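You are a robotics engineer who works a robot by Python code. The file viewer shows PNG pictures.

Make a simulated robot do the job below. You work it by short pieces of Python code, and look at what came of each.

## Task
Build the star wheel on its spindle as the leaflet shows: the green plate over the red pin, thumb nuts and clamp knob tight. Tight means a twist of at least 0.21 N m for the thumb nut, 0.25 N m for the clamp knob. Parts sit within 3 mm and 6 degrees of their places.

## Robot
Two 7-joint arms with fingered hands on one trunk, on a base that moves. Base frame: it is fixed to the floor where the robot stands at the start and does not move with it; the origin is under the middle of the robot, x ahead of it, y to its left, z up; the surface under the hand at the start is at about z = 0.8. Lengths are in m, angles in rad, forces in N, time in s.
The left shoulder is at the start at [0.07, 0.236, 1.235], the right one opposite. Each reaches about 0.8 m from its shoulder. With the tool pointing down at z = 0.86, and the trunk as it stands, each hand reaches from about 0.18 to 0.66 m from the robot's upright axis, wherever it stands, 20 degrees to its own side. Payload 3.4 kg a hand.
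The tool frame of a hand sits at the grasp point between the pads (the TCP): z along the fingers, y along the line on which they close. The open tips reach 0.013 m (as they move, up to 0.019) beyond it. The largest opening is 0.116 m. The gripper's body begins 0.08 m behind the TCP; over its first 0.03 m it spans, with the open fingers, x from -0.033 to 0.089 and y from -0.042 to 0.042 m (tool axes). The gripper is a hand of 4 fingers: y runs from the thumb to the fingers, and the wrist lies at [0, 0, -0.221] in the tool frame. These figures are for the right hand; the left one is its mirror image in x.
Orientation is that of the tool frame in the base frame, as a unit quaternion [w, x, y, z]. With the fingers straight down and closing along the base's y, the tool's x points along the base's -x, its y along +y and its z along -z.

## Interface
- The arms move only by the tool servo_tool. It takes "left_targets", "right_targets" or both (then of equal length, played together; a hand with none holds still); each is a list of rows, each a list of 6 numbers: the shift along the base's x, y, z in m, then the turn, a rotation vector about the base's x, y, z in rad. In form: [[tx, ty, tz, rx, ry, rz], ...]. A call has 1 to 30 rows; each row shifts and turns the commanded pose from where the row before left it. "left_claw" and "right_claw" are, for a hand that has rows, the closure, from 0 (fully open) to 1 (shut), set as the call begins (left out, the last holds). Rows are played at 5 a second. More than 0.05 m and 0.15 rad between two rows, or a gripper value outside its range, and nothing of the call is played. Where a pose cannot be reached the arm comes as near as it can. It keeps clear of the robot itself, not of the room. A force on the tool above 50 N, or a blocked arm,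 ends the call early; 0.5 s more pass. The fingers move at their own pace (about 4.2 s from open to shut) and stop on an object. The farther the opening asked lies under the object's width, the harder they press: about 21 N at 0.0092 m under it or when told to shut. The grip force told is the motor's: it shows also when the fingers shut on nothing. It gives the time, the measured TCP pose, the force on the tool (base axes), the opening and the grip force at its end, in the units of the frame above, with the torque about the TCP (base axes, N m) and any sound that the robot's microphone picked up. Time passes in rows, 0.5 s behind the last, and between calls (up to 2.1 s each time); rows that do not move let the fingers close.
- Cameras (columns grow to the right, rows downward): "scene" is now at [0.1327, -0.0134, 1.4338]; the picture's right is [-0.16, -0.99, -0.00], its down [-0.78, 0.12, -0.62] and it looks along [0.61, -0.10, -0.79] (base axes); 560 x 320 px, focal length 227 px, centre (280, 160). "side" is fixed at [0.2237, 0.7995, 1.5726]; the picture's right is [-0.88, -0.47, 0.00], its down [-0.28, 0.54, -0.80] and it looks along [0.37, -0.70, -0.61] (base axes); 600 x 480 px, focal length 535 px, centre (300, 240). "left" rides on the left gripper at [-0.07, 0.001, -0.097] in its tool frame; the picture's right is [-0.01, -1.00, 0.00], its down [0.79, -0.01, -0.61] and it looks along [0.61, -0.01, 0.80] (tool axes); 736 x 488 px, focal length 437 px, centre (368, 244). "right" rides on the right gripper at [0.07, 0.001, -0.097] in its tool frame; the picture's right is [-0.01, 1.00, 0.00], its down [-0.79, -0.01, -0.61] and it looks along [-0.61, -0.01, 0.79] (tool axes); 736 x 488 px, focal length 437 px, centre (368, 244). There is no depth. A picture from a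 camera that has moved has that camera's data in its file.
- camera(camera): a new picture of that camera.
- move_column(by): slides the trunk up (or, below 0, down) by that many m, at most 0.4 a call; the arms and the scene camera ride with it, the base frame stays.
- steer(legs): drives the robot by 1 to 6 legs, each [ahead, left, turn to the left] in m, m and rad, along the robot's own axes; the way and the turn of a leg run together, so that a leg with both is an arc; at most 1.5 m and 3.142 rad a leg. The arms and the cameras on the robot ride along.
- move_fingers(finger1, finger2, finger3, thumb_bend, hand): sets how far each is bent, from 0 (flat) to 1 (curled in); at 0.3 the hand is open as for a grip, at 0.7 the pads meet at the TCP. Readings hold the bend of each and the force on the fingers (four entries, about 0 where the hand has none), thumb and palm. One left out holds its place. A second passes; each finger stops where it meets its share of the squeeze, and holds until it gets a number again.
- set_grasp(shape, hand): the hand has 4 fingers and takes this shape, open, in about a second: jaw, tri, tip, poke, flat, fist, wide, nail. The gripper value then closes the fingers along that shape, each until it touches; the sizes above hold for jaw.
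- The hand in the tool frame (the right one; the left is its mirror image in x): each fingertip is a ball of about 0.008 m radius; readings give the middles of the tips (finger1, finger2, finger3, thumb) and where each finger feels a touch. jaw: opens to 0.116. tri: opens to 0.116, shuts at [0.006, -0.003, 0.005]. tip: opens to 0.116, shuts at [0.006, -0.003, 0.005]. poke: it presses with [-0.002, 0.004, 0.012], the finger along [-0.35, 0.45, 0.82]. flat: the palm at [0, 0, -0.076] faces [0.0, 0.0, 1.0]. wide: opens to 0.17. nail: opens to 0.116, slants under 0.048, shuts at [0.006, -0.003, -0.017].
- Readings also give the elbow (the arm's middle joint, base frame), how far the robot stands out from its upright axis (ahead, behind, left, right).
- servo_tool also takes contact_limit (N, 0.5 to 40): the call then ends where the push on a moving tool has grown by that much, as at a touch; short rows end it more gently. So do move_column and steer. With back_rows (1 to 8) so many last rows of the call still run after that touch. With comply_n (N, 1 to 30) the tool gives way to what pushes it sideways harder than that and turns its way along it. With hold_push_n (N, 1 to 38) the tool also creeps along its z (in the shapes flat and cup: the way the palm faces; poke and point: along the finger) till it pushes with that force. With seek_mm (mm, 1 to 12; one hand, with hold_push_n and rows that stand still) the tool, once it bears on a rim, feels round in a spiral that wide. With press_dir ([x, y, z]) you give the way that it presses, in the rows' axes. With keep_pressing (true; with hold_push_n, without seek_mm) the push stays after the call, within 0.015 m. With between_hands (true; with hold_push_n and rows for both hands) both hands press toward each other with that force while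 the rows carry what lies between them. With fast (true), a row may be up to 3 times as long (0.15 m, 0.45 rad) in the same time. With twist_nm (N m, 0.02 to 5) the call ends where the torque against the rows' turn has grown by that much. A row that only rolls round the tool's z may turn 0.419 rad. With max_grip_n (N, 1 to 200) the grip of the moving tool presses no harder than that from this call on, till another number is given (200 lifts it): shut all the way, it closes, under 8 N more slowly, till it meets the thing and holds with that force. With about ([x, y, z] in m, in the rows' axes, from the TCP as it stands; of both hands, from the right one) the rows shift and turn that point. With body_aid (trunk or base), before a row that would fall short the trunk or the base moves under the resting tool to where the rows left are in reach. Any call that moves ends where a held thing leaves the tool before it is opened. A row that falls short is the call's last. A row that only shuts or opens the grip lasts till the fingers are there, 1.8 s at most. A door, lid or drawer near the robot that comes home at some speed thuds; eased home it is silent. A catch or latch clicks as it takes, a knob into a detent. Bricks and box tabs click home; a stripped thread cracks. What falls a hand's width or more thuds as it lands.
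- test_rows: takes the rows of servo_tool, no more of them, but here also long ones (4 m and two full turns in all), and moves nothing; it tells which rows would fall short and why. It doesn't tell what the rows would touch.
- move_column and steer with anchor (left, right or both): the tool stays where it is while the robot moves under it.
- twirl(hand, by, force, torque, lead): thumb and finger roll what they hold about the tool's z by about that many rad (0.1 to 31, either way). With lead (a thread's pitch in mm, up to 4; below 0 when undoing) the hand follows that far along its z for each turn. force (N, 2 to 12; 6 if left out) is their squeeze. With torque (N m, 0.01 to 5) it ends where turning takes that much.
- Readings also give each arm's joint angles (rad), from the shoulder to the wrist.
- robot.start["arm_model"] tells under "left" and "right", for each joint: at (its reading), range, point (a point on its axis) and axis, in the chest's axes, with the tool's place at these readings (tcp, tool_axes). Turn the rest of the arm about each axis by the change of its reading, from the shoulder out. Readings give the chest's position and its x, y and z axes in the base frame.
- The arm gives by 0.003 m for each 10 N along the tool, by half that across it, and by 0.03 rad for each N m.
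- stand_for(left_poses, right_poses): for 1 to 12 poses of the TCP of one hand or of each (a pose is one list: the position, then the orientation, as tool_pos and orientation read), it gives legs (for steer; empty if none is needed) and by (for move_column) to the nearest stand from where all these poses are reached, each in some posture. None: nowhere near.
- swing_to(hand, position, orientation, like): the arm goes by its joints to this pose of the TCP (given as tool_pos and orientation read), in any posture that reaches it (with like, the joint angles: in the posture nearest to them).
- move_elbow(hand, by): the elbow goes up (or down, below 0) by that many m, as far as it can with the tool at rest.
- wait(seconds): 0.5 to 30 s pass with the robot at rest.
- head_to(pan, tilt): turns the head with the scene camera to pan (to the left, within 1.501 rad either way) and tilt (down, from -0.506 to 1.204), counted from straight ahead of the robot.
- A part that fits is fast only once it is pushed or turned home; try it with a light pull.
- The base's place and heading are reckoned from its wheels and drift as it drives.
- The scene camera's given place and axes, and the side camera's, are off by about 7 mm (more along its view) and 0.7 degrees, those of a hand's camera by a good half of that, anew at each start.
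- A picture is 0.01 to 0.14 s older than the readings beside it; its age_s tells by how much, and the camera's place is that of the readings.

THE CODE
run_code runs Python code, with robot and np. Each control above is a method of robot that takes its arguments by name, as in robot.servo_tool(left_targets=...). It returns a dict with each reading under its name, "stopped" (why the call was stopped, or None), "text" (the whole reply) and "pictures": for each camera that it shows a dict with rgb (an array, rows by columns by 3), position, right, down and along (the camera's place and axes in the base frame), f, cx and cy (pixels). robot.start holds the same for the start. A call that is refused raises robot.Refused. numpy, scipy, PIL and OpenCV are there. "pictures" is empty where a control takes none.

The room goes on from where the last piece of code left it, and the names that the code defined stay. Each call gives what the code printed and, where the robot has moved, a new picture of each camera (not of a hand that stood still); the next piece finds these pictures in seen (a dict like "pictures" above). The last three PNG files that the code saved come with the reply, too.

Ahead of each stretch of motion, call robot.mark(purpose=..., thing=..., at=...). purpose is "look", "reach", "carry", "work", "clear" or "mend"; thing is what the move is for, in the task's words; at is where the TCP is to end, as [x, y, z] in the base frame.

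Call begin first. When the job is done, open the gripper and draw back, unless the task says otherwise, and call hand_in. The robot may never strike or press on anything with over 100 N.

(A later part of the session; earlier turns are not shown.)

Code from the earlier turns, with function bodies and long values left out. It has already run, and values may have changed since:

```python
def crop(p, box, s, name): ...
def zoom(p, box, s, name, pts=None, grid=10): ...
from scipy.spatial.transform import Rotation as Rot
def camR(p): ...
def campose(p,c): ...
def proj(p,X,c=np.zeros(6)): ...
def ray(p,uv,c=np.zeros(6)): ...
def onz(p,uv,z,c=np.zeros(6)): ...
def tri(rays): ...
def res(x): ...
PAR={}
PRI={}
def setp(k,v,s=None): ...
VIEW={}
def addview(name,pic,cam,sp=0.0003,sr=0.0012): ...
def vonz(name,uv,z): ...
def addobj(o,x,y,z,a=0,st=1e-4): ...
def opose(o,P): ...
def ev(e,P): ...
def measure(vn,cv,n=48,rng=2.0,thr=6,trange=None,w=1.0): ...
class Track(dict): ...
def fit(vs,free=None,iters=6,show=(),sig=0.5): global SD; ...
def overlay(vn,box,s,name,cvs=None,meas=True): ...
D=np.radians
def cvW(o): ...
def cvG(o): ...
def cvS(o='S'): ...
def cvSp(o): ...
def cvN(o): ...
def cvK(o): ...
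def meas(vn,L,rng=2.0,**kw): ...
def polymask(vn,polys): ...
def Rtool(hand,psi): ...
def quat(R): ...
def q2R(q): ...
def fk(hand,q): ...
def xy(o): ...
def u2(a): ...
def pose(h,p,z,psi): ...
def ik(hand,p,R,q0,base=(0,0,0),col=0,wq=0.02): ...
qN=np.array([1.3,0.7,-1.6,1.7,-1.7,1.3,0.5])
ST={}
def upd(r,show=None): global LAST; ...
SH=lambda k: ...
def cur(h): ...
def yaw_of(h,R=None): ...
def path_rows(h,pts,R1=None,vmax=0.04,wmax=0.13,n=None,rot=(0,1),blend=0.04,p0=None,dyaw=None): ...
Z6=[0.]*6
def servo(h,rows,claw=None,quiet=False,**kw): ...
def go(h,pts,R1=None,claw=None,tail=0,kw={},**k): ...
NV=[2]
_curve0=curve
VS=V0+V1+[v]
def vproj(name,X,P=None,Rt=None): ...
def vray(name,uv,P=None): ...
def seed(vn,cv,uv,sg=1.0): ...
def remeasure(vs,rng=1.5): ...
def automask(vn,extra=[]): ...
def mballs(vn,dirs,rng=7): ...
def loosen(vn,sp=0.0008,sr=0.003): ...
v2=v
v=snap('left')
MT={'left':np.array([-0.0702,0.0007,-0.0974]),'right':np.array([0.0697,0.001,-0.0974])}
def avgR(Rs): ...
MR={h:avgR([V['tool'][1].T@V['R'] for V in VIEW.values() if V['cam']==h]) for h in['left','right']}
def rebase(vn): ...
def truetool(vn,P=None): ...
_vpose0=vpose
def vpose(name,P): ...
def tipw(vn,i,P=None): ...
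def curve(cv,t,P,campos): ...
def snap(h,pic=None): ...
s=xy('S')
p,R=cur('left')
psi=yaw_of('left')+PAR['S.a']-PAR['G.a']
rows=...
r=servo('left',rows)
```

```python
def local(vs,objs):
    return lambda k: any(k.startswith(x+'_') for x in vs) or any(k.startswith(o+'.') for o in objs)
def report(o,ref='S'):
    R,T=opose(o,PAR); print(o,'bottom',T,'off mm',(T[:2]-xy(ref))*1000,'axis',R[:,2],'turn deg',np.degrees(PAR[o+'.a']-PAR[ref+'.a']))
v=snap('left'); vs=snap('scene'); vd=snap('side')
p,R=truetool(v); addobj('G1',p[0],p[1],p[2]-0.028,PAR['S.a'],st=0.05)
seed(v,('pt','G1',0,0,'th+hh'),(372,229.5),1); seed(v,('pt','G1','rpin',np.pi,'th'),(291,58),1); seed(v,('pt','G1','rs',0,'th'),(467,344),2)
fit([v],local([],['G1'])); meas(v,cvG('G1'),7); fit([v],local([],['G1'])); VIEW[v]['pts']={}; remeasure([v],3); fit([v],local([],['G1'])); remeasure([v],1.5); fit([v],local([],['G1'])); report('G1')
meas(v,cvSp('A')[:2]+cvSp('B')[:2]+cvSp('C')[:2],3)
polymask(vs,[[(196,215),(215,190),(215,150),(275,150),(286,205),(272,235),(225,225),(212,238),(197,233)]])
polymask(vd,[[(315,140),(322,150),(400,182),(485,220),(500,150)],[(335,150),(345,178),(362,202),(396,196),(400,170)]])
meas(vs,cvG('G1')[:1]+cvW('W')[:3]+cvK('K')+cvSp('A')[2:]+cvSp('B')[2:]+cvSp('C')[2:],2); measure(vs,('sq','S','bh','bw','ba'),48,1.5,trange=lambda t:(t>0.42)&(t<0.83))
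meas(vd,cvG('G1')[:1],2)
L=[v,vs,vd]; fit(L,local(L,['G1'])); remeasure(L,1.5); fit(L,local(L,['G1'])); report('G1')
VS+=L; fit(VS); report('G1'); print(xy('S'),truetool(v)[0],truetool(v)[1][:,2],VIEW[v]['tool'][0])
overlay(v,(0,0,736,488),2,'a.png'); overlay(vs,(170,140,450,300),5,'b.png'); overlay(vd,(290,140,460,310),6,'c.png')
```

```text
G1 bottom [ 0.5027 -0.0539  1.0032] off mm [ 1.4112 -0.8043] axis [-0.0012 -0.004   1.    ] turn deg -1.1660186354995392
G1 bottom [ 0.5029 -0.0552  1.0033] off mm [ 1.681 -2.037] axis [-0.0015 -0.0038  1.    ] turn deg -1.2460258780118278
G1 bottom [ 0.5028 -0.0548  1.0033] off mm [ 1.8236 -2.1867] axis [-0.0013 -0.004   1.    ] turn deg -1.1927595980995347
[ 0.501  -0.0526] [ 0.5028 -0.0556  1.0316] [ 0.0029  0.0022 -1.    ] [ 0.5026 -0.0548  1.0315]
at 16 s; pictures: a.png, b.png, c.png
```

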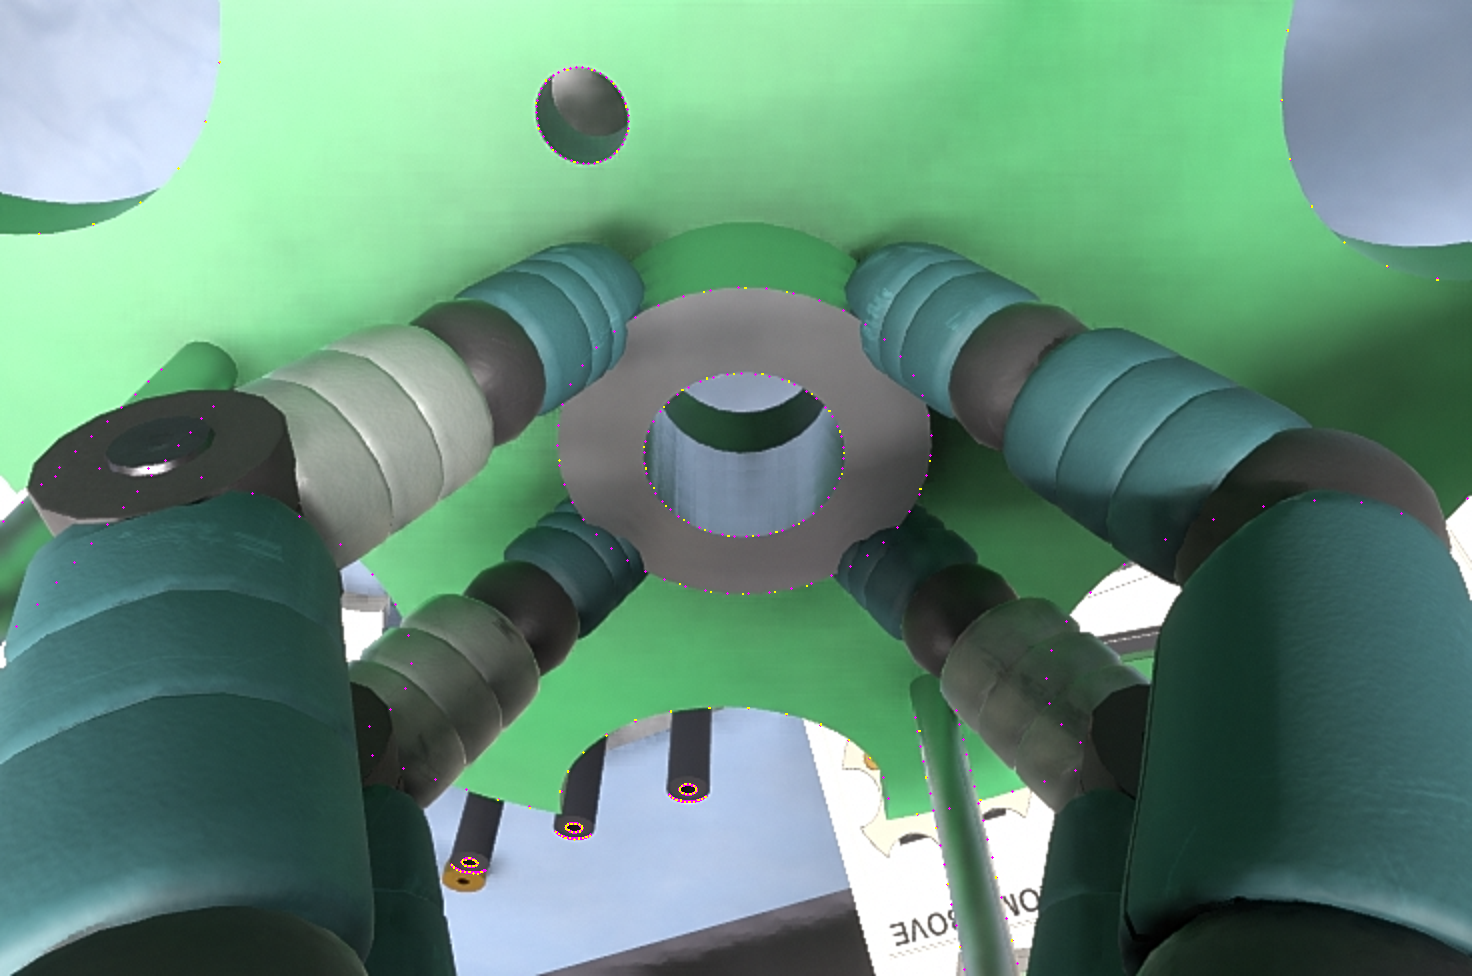

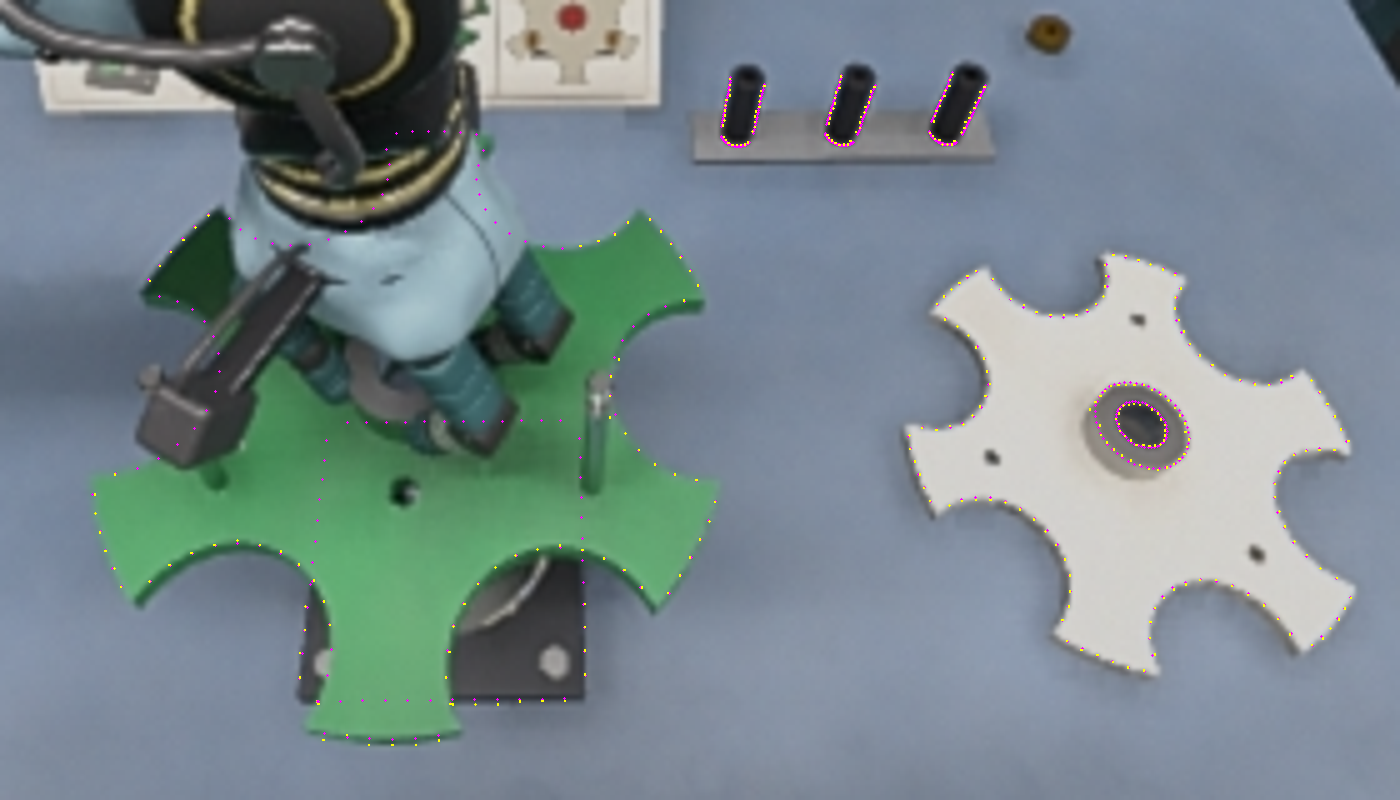

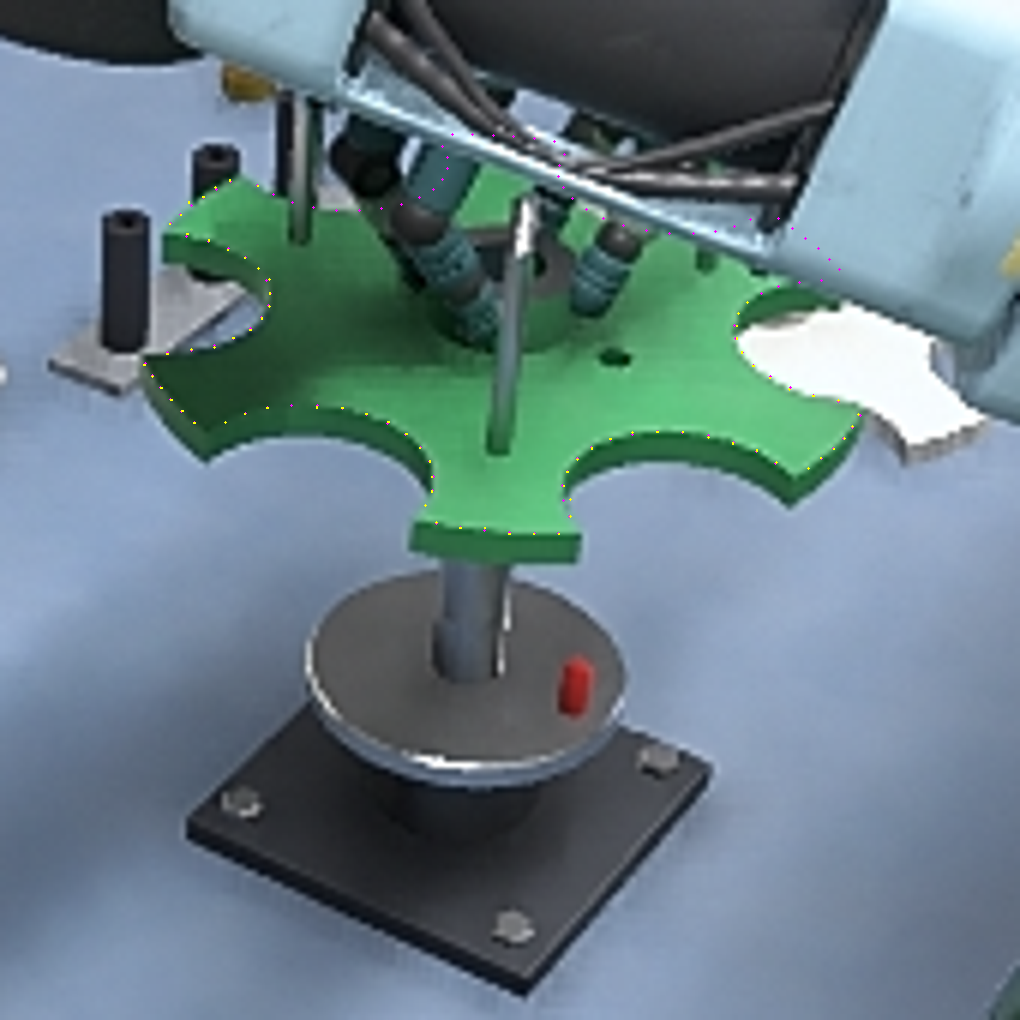

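```python
def nudge(h,d,rv=(0,0,0),n=3,lat=None,claw=None,tail=0,**kw):
    """n rows; the sideways part and the turn are done in the first lat rows"""
    lat=lat or n; rows=[]
    for i in range(n):
        k=1/lat if i<lat else 0; rows.append([d[0]*k,d[1]*k,d[2]/n,rv[0]*k,rv[1]*k,rv[2]*k])
    return servo(h,rows+[Z6]*tail,claw,**kw)
r=nudge('left',[-0.0018,0.0022,-0.028],(-0.004,0.0013,0.0208),n=4,lat=3)
```

```text
t 17.9 stop: None | pos [0.5008, -0.0522, 1.0025] q [-0.002, 0.95, -0.313, -0.002] F [-0.6, -0.1, -6.9] T [0.02, -0.01, 0.01] w 0.0275 g 20.9 ff [21.2, 17.2, 22.0, 0.0, 16.4, 0.0] q [1.827, 0.342, -1.813, 2.07, -1.428, 1.328, 2.611]
  >> ["left joints allow a turn about the tool's z of: [5.585, -0.349]"]
at 18 s; pictures: scene, left, side
```

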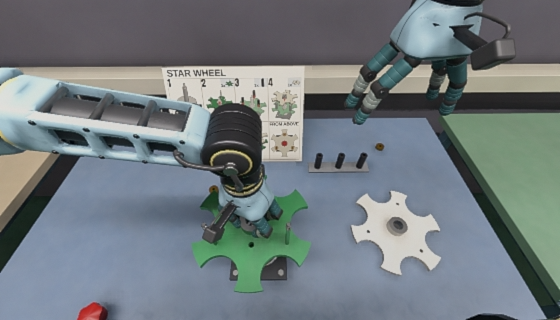

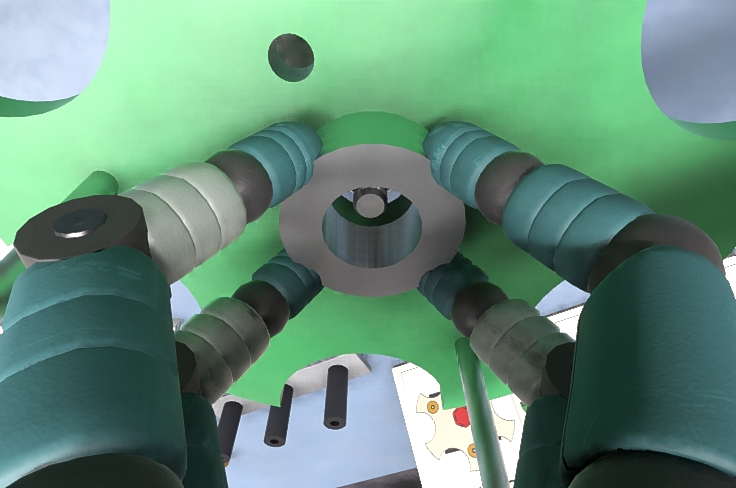

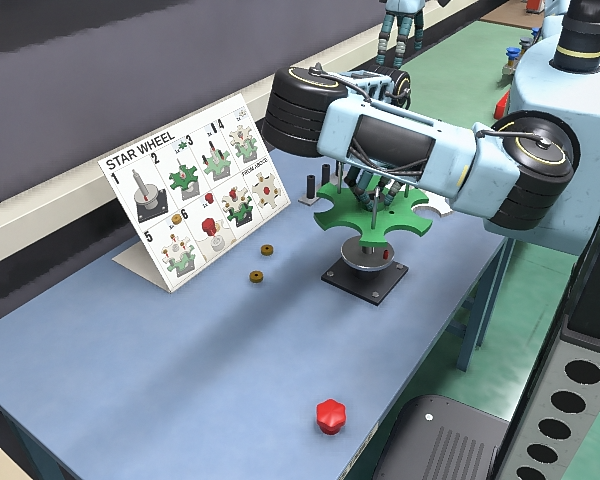

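```python
def carried(onew,oold,vold,vnew,st=0.05):
    p0,R0=truetool(vold); p1,R1=truetool(vnew); Ro_,To=opose(oold,PAR); Q=R1@R0.T; T=p1+Q@(To-p0); Rn=Q@Ro_
    addobj(onew,*T,np.arctan2(Rn[1,0],Rn[0,0]),st=st); PAR[onew+'.rx']=-Rn[1,2]; PAR[onew+'.ry']=Rn[0,2]
def lock(v,o,cvs,rngs=(6,3,1.5)):
    for g_ in rngs: meas(v,cvs,g_); fit([v],local([],[o]),iters=4)
vo=v; v=snap('left'); carried('G2','G1',vo,v); lock(v,'G2',cvG('G2'),(3,1.5)); report('G2')
setp('rtop',0.0038,0.0005); setp('rtip',0.005,0.0005)
meas(v,cvSp('A')+cvSp('B')[:2],3)
measure(v,('circ','S',0,0,'htip','rtop'),24,4); 
VS.append(v); fit(VS); remeasure([v],2); fit(VS); report('G2'); print(xy('S'),PAR['htip']+PAR['tz'],PAR['rtop'],truetool(v)[0],VIEW[v]['tool'][0])
overlay(v,(310,170,430,280),10,'a.png',cvs=list(VIEW[v]['meas'])+[('sil','S',0,0,'hsh','htip-0.002','rtip'),('circ','S',0,0,'hsh','rsp'),('circ','G2',0,0,0,'rb')])
```

```text
G2 bottom [ 0.5017 -0.0515  0.9754] off mm [0.6589 1.0899] axis [ 0.0036 -0.0065  1.    ] turn deg 0.06623442787482049
G2 bottom [ 0.501  -0.0518  0.9755] off mm [-0.2957  0.729 ] axis [ 0.0025 -0.005   1.    ] turn deg 0.017220749854826762
[ 0.5013 -0.0525] 0.9928602133521265 0.004025030030940679 [ 0.5012 -0.0526  1.0035] [ 0.5018 -0.0524  1.0035]
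at 18 s; pictures: a.png
```

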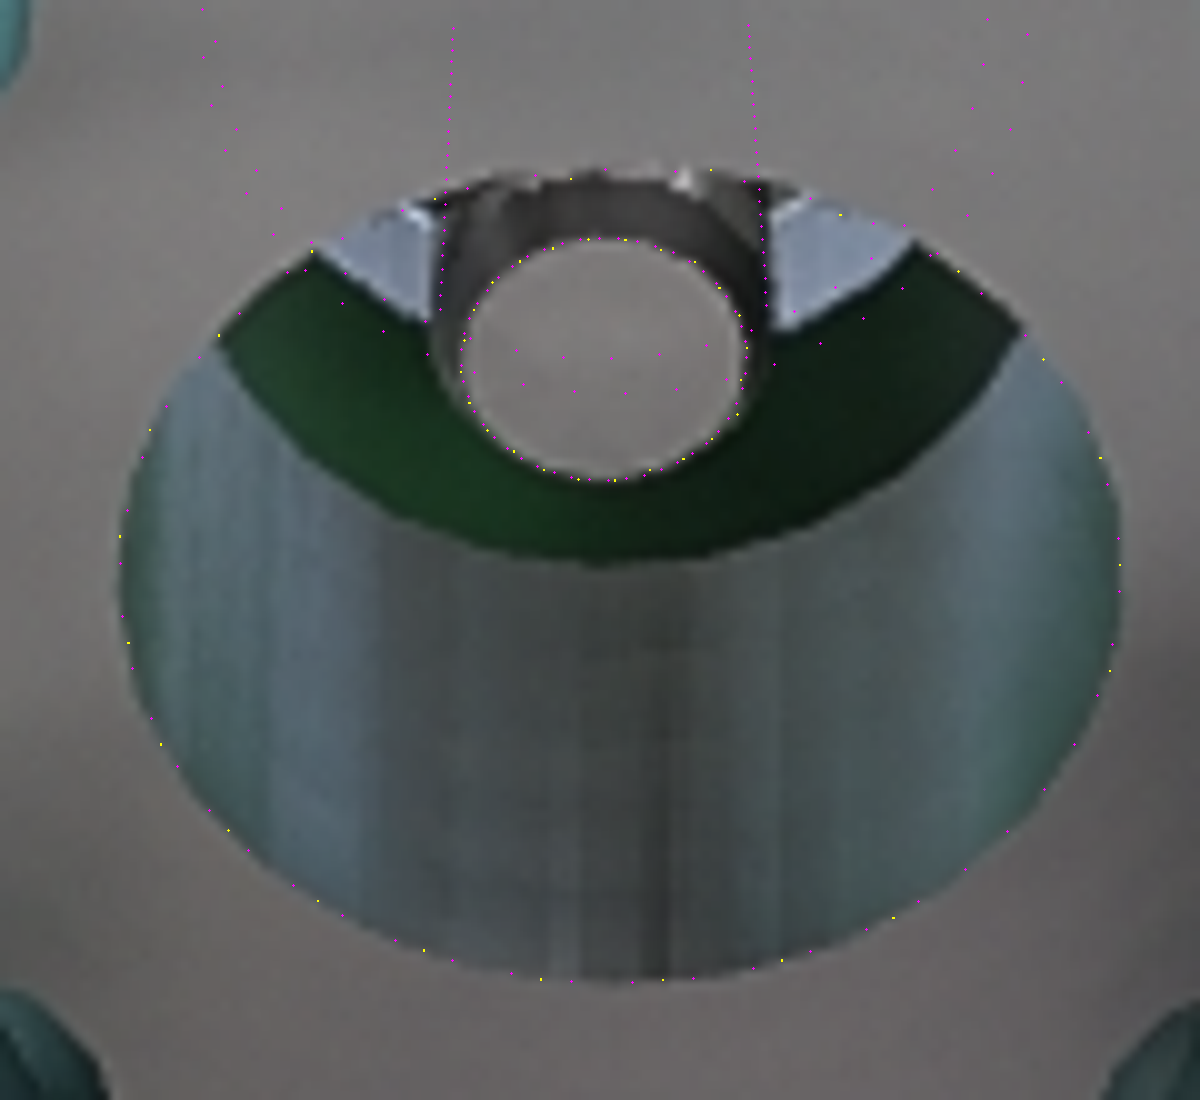

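```python
rows=[[0.0003,-0.0007,-0.001,-0.003,-0.0015,0],[0,0,-0.004,0,0,0]]+[[0,0,-0.0775/16,0,0,0]]*16
r=servo('left',rows,contact_limit=4)
```

```text
t 22.2 stop: None | pos [0.4998, -0.0525, 0.9211] q [0.0, 0.95, -0.313, 0.0] F [2.8, -0.7, -5.7] T [0.0, -0.04, 0.01] w 0.0274 g 21.4 ff [20.5, 18.3, 25.3, 0.0, 19.4, 0.0] q [1.686, 0.293, -1.963, 2.026, -1.635, 1.199, 2.656]
  >> ["left joints allow a turn about the tool's z of: [5.585, -0.349]"]
at 22 s; pictures: scene, left, side
```

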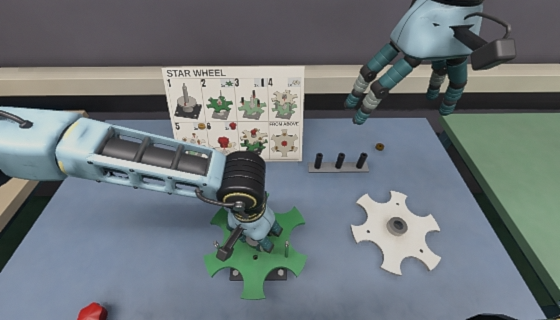

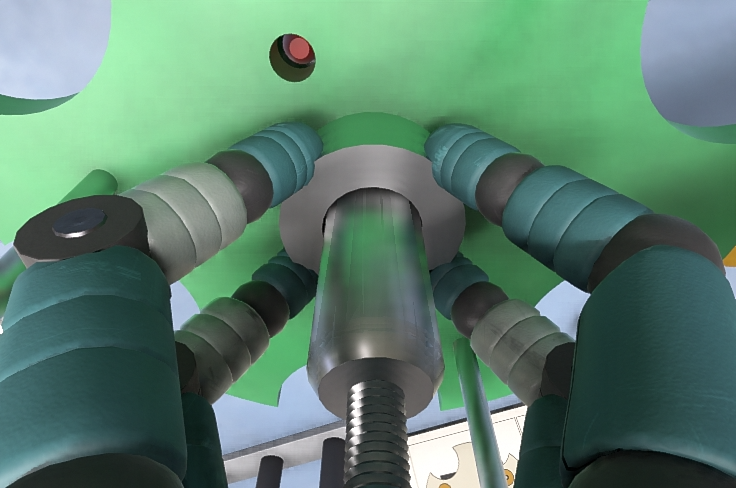

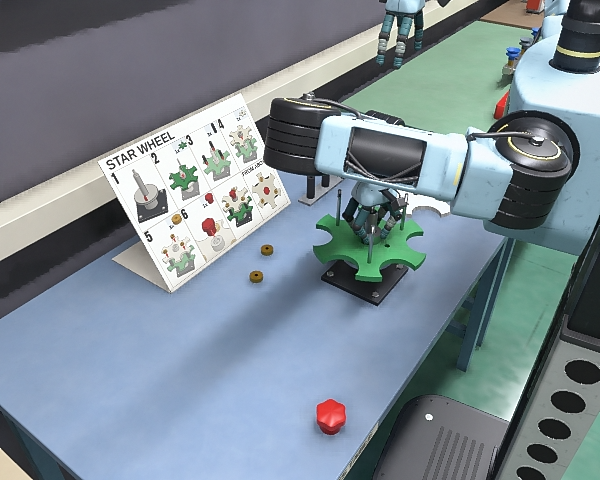

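```python
vo=v; v=snap('left'); carried('G3','G2',vo,v); automask(v,[[(305,380),(325,205),(345,185),(400,185),(420,205),(446,380),(410,488),(340,488)]]); lock(v,'G3',cvG('G3'),(3,1.5)); report('G3')
setp('rptop',0.0028,0.0005); PRI['ba']=(0,0.02)
measure(v,('circ','S','rpin',np.pi,'hf+hpin','rptop'),24,5)
m=VIEW[v]['mask']; VIEW[v]['mask']=None
measure(v,('sil','S',0,0,'hsh-0.035','hsh-0.004','rsp'),24,6); measure(v,('sil','S',0,0,'hsh+0.004','hsh+0.014','rtip'),12,6)
VS.append(v); fit(VS); measure(v,('circ','S','rpin',np.pi,'hf+hpin','rptop'),24,2); fit(VS); report('G3'); print(xy('S'),PAR['S.a'],PAR['ba'],PAR['hf']+PAR['tz'],PAR['hpin'],PAR['rsp'],PAR['rtip'],truetool(v)[0],VIEW[v]['tool'][0])
overlay(v,(255,20,335,100),12,'a.png',cvs=list(VIEW[v]['meas'])+[('circ','G3','rpin',np.pi,0,'rph')])
overlay(v,(270,140,480,488),4,'b.png',cvs=list(VIEW[v]['meas'])+[('circ','S',0,0,'hsh',0.0105)]+[('front','S',0,0,f'hsh+{k*0.006}','rtip') for k in range(3)])
```

```text
G3 bottom [ 0.5001 -0.0516  0.8939] off mm [-1.1771  0.8881] axis [0.0018 0.0028 1.    ] turn deg -0.5199762848020947
G3 bottom [ 0.5004 -0.0523  0.894 ] off mm [-0.6983 -0.0931] axis [0.0029 0.0038 1.    ] turn deg -0.7964818227894415
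[ 0.5011 -0.0522] -0.13389575176127638 -0.006440154501653053 0.8705496067223052 0.020146992239480077 0.012463409000154371 0.004816955857348017 [ 0.5003 -0.0528  0.922 ] [ 0.5    -0.0521  0.9219]
at 22 s; pictures: a.png, b.png
```

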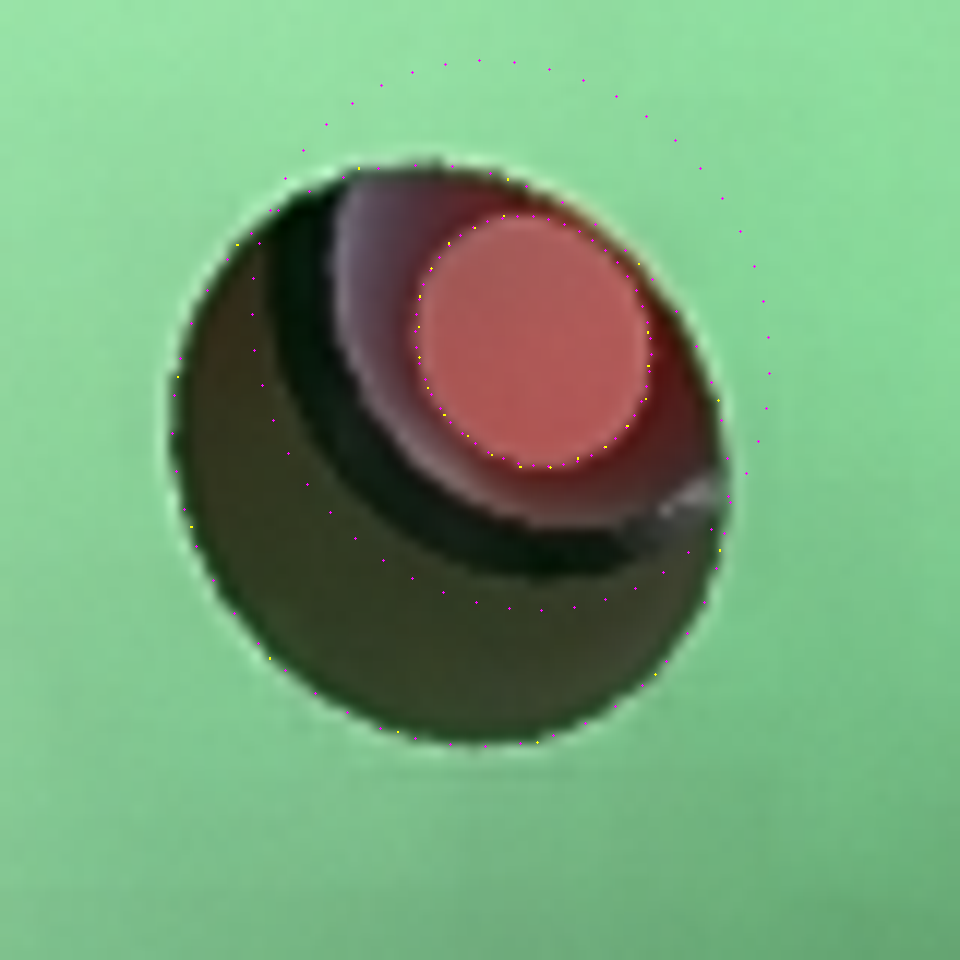

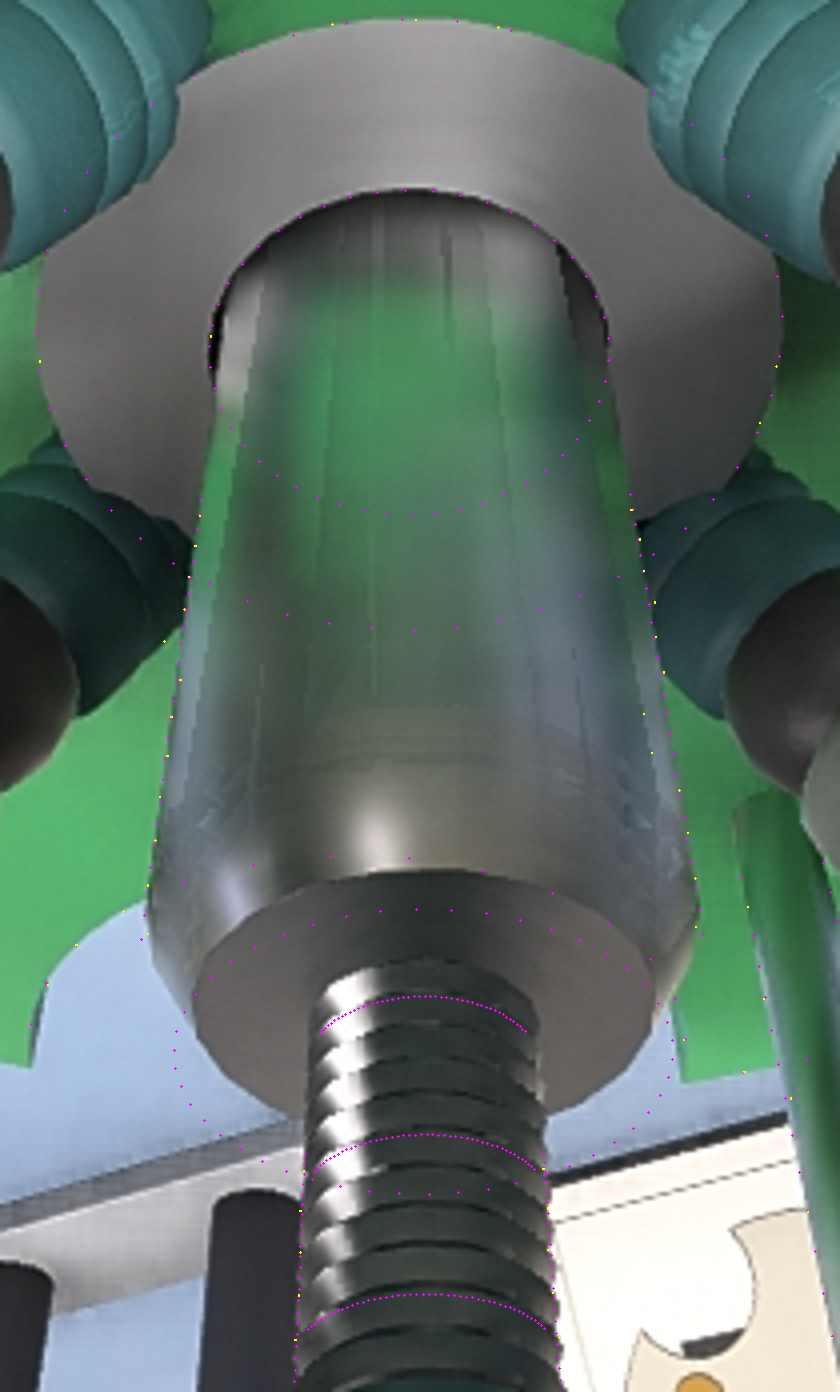

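```python
setp('hsh',0.1683,0.001)
r=nudge('left',[0.0009,0,-0.0048],(0,0,0.012),n=3,lat=2,contact_limit=4)
print(ST['left_ft_force'])
if r['stopped'] is None:
    r=servo('left',[Z6]*4,0.56)
```

```text
t 23.4 stop: None | pos [0.5018, -0.0522, 0.9144] q [0.0, 0.951, -0.309, 0.0] F [-0.1, -0.6, -6.7] T [0.01, 0.02, 0.0] w 0.0274 g 21.5 ff [21.0, 18.0, 24.7, 0.0, 19.6, 0.1] q [1.676, 0.288, -1.972, 2.014, -1.644, 1.194, 2.66]
  >> ["left joints allow a turn about the tool's z of: [5.585, -0.349]"]
[-0.1, -0.6, -6.7]
t 25.2 stop: None | pos [0.5022, -0.0524, 0.9146] q [0.0, 0.951, -0.309, 0.0] F [0.0, -0.6, 0.1] T [-0.02, 0.0, -0.05] w 0.0506 g 0.0 ff [0.0, 0.0, 0.0, 0.1, 0.1, 0.0] q [1.674, 0.288, -1.97, 2.012, -1.644, 1.194, 2.658]
  >> ['left_mean force: [-0.26, 0.01, -1.95]', 'right_mean force: [-0.05, 0.14, 0.03]', "left joints allow a turn about the tool's z of: [5.585, -0.349]"]
at 25 s; pictures: scene, left, side
```

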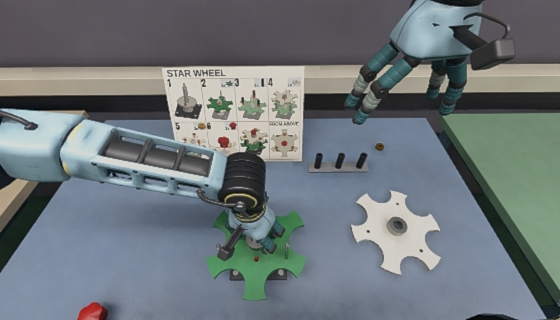

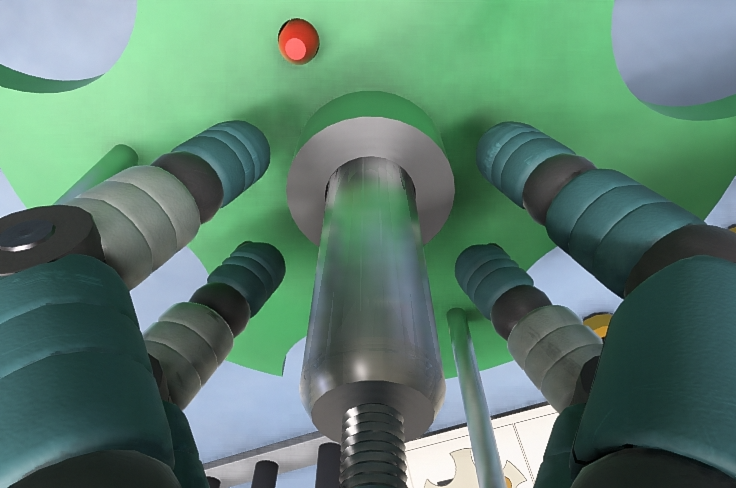

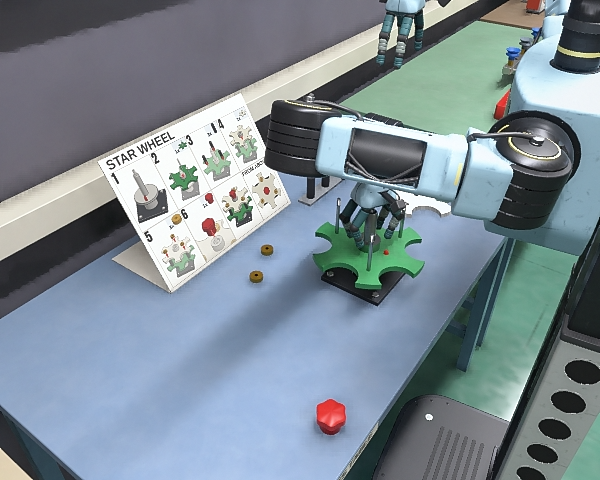

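```python
vo=v; v=snap('left'); automask(v,[[(298,390),(322,185),(345,155),(400,155),(418,185),(447,390),(410,488),(335,488)]])
addobj('G4',*xy('S'),PAR['tz']+PAR['hf'],PAR['S.a'],st=0.05)
c=cvG('G4'); del c[3]; lock(v,'G4',c,(7,3,1.5)); report('G4')
VIEW[v]['mask']=None
measure(v,('circ','S','rpin',np.pi,'hf+hpin','rptop'),24,4); measure(v,('sil','S',0,0,'hsh-0.035','hsh-0.006','rsp'),24,6)
setp('rsho',0.0095,0.001); measure(v,('front','S',0,0,'hsh','rsho'),16,6); measure(vo,('front','S',0,0,'hsh','rsho'),16,6)
vd=snap('side'); polymask(vd,[[(335,180),(338,232),(362,250),(382,250),(404,215),(404,180)]]); meas(vd,cvG('G4')[:1],1.5)
VS+=[v,vd]; fit(VS); report('G4'); print('flange',PAR['tz']+PAR['hf'],PAR['hsh'],xy('S'),truetool(v)[0])
overlay(v,(0,0,736,488),2,'a.png')
BASE=(0.1745,-0.0575,0.002)
for psi in(-180,-150,-120,-98):
    print(psi,ik('right',[*xy('A'),0.95],Rtool('right',D(psi)),qN,BASE))
q1=ik('right',[*xy('A'),0.97],Rtool('right',D(-140)),qN,BASE)[0]; q0=np.array(ST['right_joint angles'])
for t in np.linspace(0,1,11):
    p,R,pts=fk('right',q0+(q1-q0)*t); o=np.array([BASE[0],BASE[1],1.2357]); print((p+o).round(3),R[:,2].round(2),(pts[3]+o).round(2),(pts[5]+o).round(2))
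print(robot.test_rows(right_targets=path_rows('right',[[*xy('A'),0.97],[*xy('A'),0.865]],Rtool('right',D(-140))))['text'])
```

```text
G4 bottom [ 0.5016 -0.0525  0.8716] off mm [ 0.5614 -0.2723] axis [ 0.0016 -0.0001  1.    ] turn deg -0.31640491549813426
G4 bottom [ 0.501  -0.0525  0.8726] off mm [-0.1949 -0.1732] axis [0.002  0.0002 1.    ] turn deg -0.18142948222468014
flange 0.870368671716716 0.16792264276225685 [ 0.5012 -0.0523] [ 0.5017 -0.053   0.9161]
-180 (array([ 1.4113,  0.5974, -1.5225,  1.2207, -1.6787,  1.4882,  2.1974]), np.float64(6.482203509486165e-07), np.float64(3.1851949177273486e-05))
-150 (array([ 1.4202,  0.5976, -1.5373,  1.2206, -1.6685,  1.4816,  1.6745]), np.float64(4.1441788604471866e-07), np.float64(2.2128852310122716e-05))
-120 (array([ 1.4275,  0.5978, -1.5496,  1.2206, -1.66  ,  1.4761,  1.1515]), np.float64(3.6115656862591243e-07), np.float64(1.4978831772726119e-05))
-98 (array([ 1.4322,  0.5978, -1.5573,  1.2207, -1.6547,  1.4726,  0.7679]), np.float64(4.823523449523334e-07), np.float64(1.4053163742306708e-05))
[ 0.554 -0.291  1.211] [ 0.01 -0.   -1.  ] [ 0.3  -0.47  1.44] [ 0.55 -0.29  1.43]
[ 0.576 -0.366  1.224] [ 0.12  0.1  -0.99] [ 0.27 -0.5   1.41] [ 0.55 -0.39  1.44]
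[ 0.586 -0.431  1.213] [ 0.19  0.19 -0.96] [ 0.25 -0.53  1.37] [ 0.54 -0.47  1.43]
[ 0.593 -0.475  1.179] [ 0.23  0.28 -0.93] [ 0.24 -0.56  1.32] [ 0.54 -0.54  1.39]
[ 0.605 -0.491  1.129] [ 0.23  0.36 -0.9 ] [ 0.26 -0.57  1.27] [ 0.55 -0.57  1.33]
[ 0.624 -0.479  1.076] [ 0.19  0.43 -0.88] [ 0.28 -0.56  1.23] [ 0.58 -0.57  1.27]
[ 0.648 -0.443  1.029] [ 0.12  0.47 -0.88] [ 0.32 -0.55  1.19] [ 0.62 -0.55  1.22]
[ 0.672 -0.394  0.993] [ 0.04  0.45 -0.89] [ 0.36 -0.53  1.18] [ 0.66 -0.49  1.19]
[ 0.694 -0.342  0.971] [-0.03  0.37 -0.93] [ 0.41 -0.5   1.17] [ 0.7  -0.42  1.18]
[ 0.717 -0.299  0.962] [-0.05  0.21 -0.98] [ 0.45 -0.47  1.19] [ 0.73 -0.35  1.18]
[ 0.743 -0.269  0.97 ] [-0.  0. -1.] [ 0.48 -0.42  1.21] [ 0.74 -0.27  1.19]
right hand would fall short: row 9, 10, 11, 12, 13, 14 (row 9: joint 1, 2 at its end (1 is at the shoulder); short by 0.011 m and 0.017 rad; another posture of the arm reaches the last pose; with body_aid the robot looks for a place from which the rows are in reach)
right fingertips at the last pose, as now bent (base frame): [[0.685, -0.229, 0.861], [0.714, -0.204, 0.861], [0.799, -0.305, 0.861], [0.77, -0.33, 0.861]]
at 25 s; pictures: scene, side, a.png
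```

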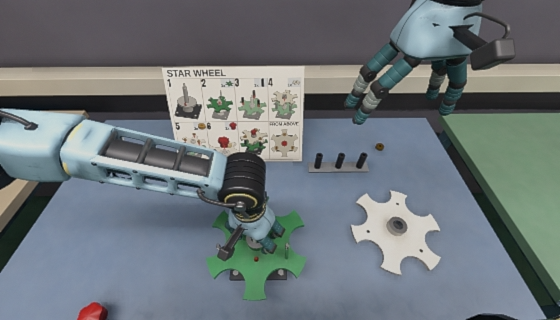

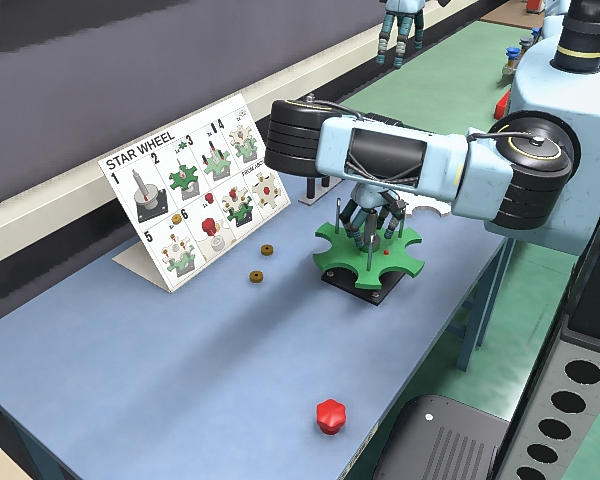

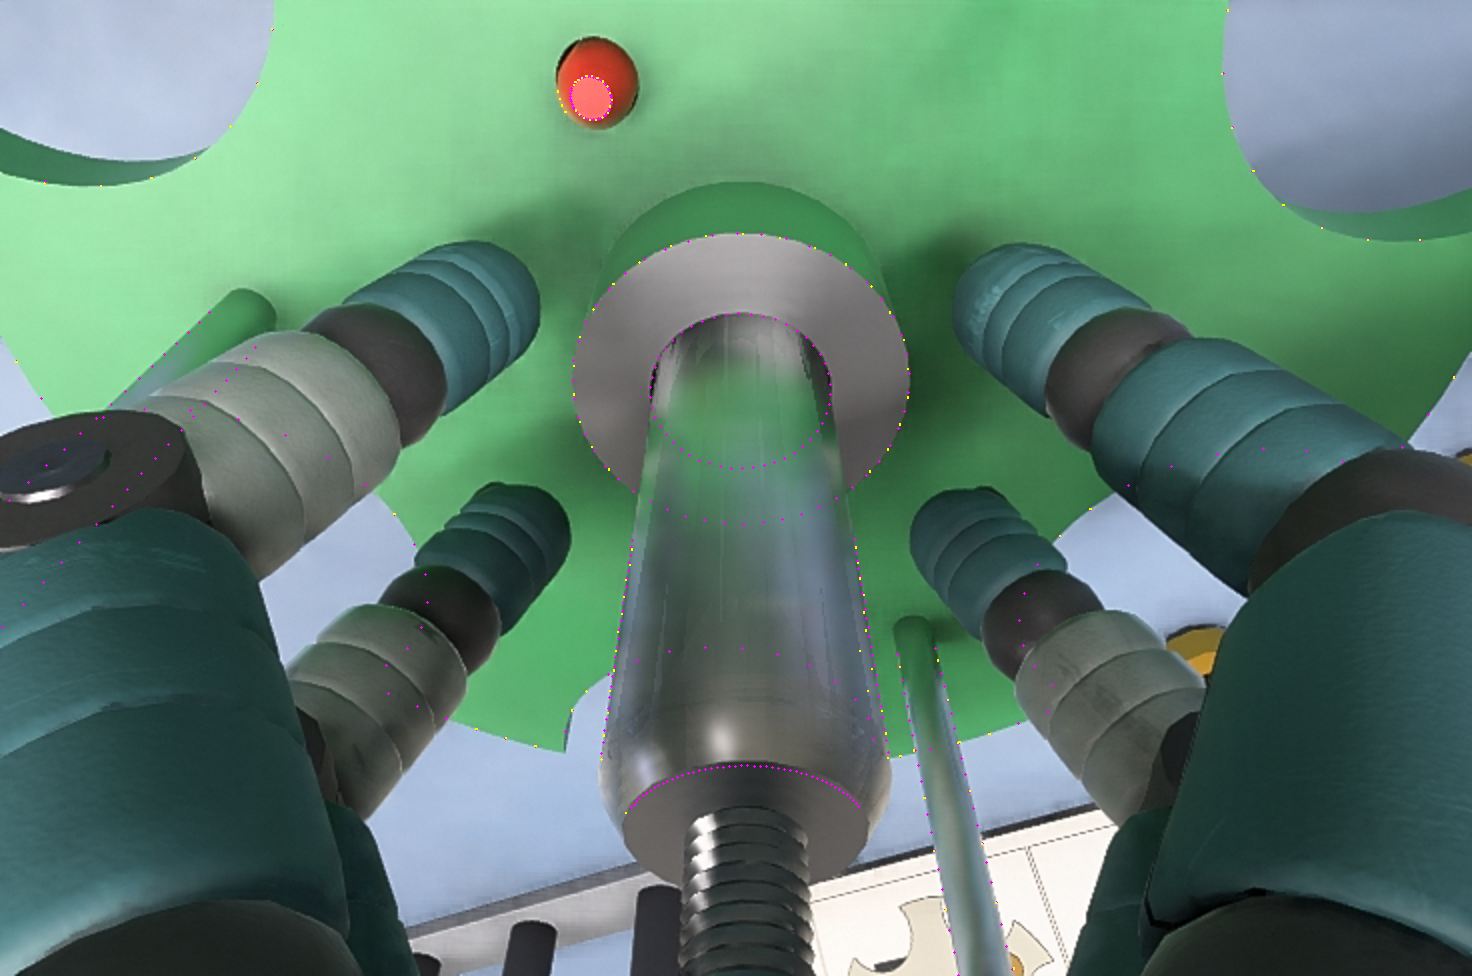

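```python
setp('hf',0.0698,0.002); setp('hpin',0.018,0.002)
for V in VIEW.values(): V['meas'].pop(('circ','S',0,0,'hf','rf'),None)
robot.mark(purpose='clear',thing='green plate',at=[0.68,0.17,1.05])
r=upd(robot.set_grasp(shape='tri',hand='right')); print(ST['right_fingertips'],ST['right_bend'])
p,R=cur('left')
rows=path_rows('left',[[p[0],p[1],1.06],[0.68,0.17,1.05]],Rtool('left',D(50)),rot=(0.3,1),blend=0.04,wmax=0.145)
print(len(rows),robot.test_rows(left_targets=rows)['text'])
r=servo('left',rows,right_targets=[Z6]*len(rows),right_claw=0.62); print(ST['right_fingertips'],ST['right_bend'],ST['right_gripper_width'])
```

```text
[[0.0197, 0.0659, 0.0054], [-0.0191, 0.0657, 0.0048], [-0.0186, -0.0663, 0.0054], [0.0192, -0.0658, 0.0051]] [0.3, 0.3, 0.3, 0.3]
22 every row is in reach
left fingertips at the last pose, as now bent (base frame): [[0.666, 0.205, 1.047], [0.641, 0.176, 1.046], [0.692, 0.134, 1.047], [0.717, 0.163, 1.046]]
t 31.9 stop: None | pos [0.6803, 0.1701, 1.0514] q [-0.002, -0.426, 0.905, 0.001] F [0.2, 1.1, 0.6] T [-0.01, 0.01, 0.0] w 0.0507 g 0.1 ff [0.1, 0.0, 0.0, 0.0, 0.0, 0.0] q [1.77, 0.838, -1.712, 1.627, -1.436, 1.571, 0.086]
  >> ["left joints allow a turn about the tool's z of: [2.967, -2.967]", "right joints allow a turn about the tool's z of: [0.873, -5.585]"]
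[[0.0195, 0.0293, 0.0056], [-0.0192, 0.03, 0.0051], [-0.0193, -0.0294, 0.0055], [0.0196, -0.0296, 0.0055]] [0.55, 0.55, 0.55, 0.55] 0.043
at 32 s; pictures: scene, right, left, side
```

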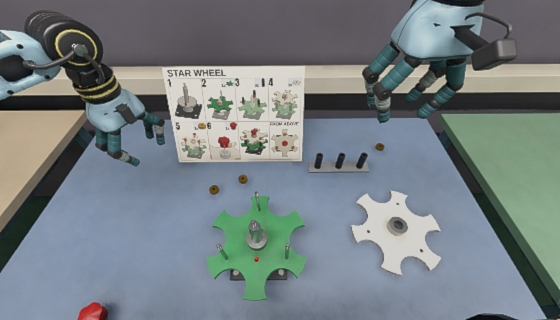

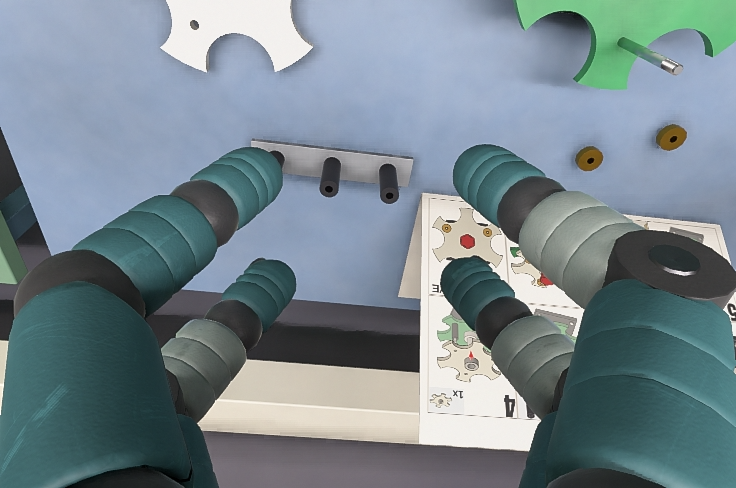

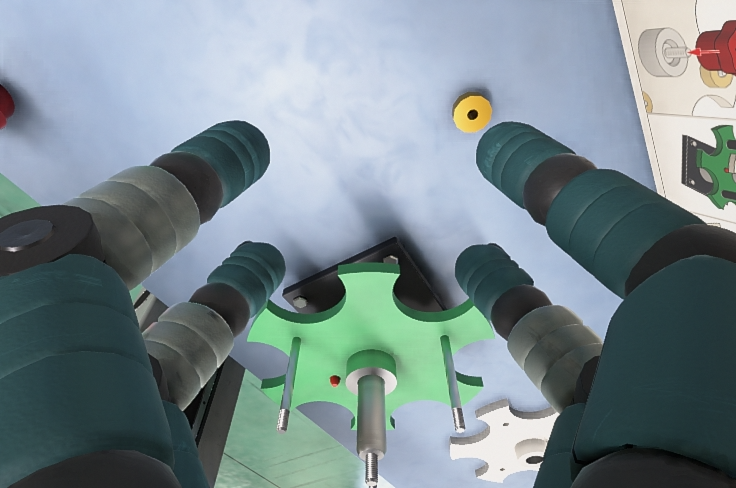

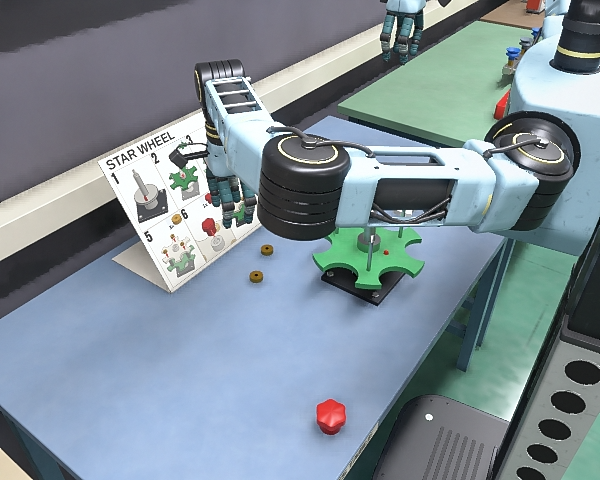

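```python
vl=snap('left'); vr=snap('right'); vs=snap('scene')
cG=lambda o:[c for i,c in enumerate(cvG(o)) if i not in(2,3)]
meas(vl,cG('G4')+cvN('N1')+cvW('W')[:1]+cvS()[1:3],4); meas(vr,cG('G4')+cvN('N1')+cvN('N2')+cvW('W')+cvSp('A')+cvSp('B'),3); mballs(vr,{0:215,1:230,2:-50,3:-35})
meas(vs,cG('G4')[:2]+cvW('W')[:3]+cvK('K')+cvSp('A')[2:]+cvSp('B')[2:]+cvSp('C')[2:],2)
L=[vl,vr,vs]; fit(L,local(L,[])); remeasure(L,1.5); VS+=L; fit(VS,iters=4); report('G4'); print(PAR['hf'],PAR['hpin'],PAR['hs'],xy('A'))
overlay(vl,(220,80,560,488),3,'a.png')
psi=D(-125); a=xy('A')-0.019*u2(psi); Rr=Rtool('right',psi)
q1=ik('right',[*a,0.95],Rr,qN,BASE)[0]; print(q1)
robot.mark(purpose='reach',thing='spacer',at=[a[0],a[1],0.863])
r=upd(robot.swing_to(hand='right',position=[float(a[0]),float(a[1]),0.95],orientation=[float(x) for x in quat(Rr)],like=[float(x) for x in q1]),'right')
```

```text
G4 bottom [ 0.5012 -0.0525  0.8728] off mm [-0.1831 -0.1609] axis [0.0009 0.0006 1.    ] turn deg -0.20930275446961627
0.06810533587790014 0.018916796604175518 0.09812711759460459 [ 0.7433 -0.2683]
[ 1.4303  0.5222 -1.5482  1.133  -1.6594  1.4779  1.2265]
t 35.0 stop: None | pos [0.7541, -0.2541, 0.9502] q [0.0, -0.462, 0.887, 0.002] F [-0.1, -0.1, 0.4] T [-0.01, 0.01, -0.01] w 0.0434 g 0.1 ff [0.1, 0.1, 0.0, 0.1, 0.0, 0.1] q [1.438, 0.538, -1.55, 1.162, -1.655, 1.48, 1.239]
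at 35 s; pictures: scene, right, side, a.png
```

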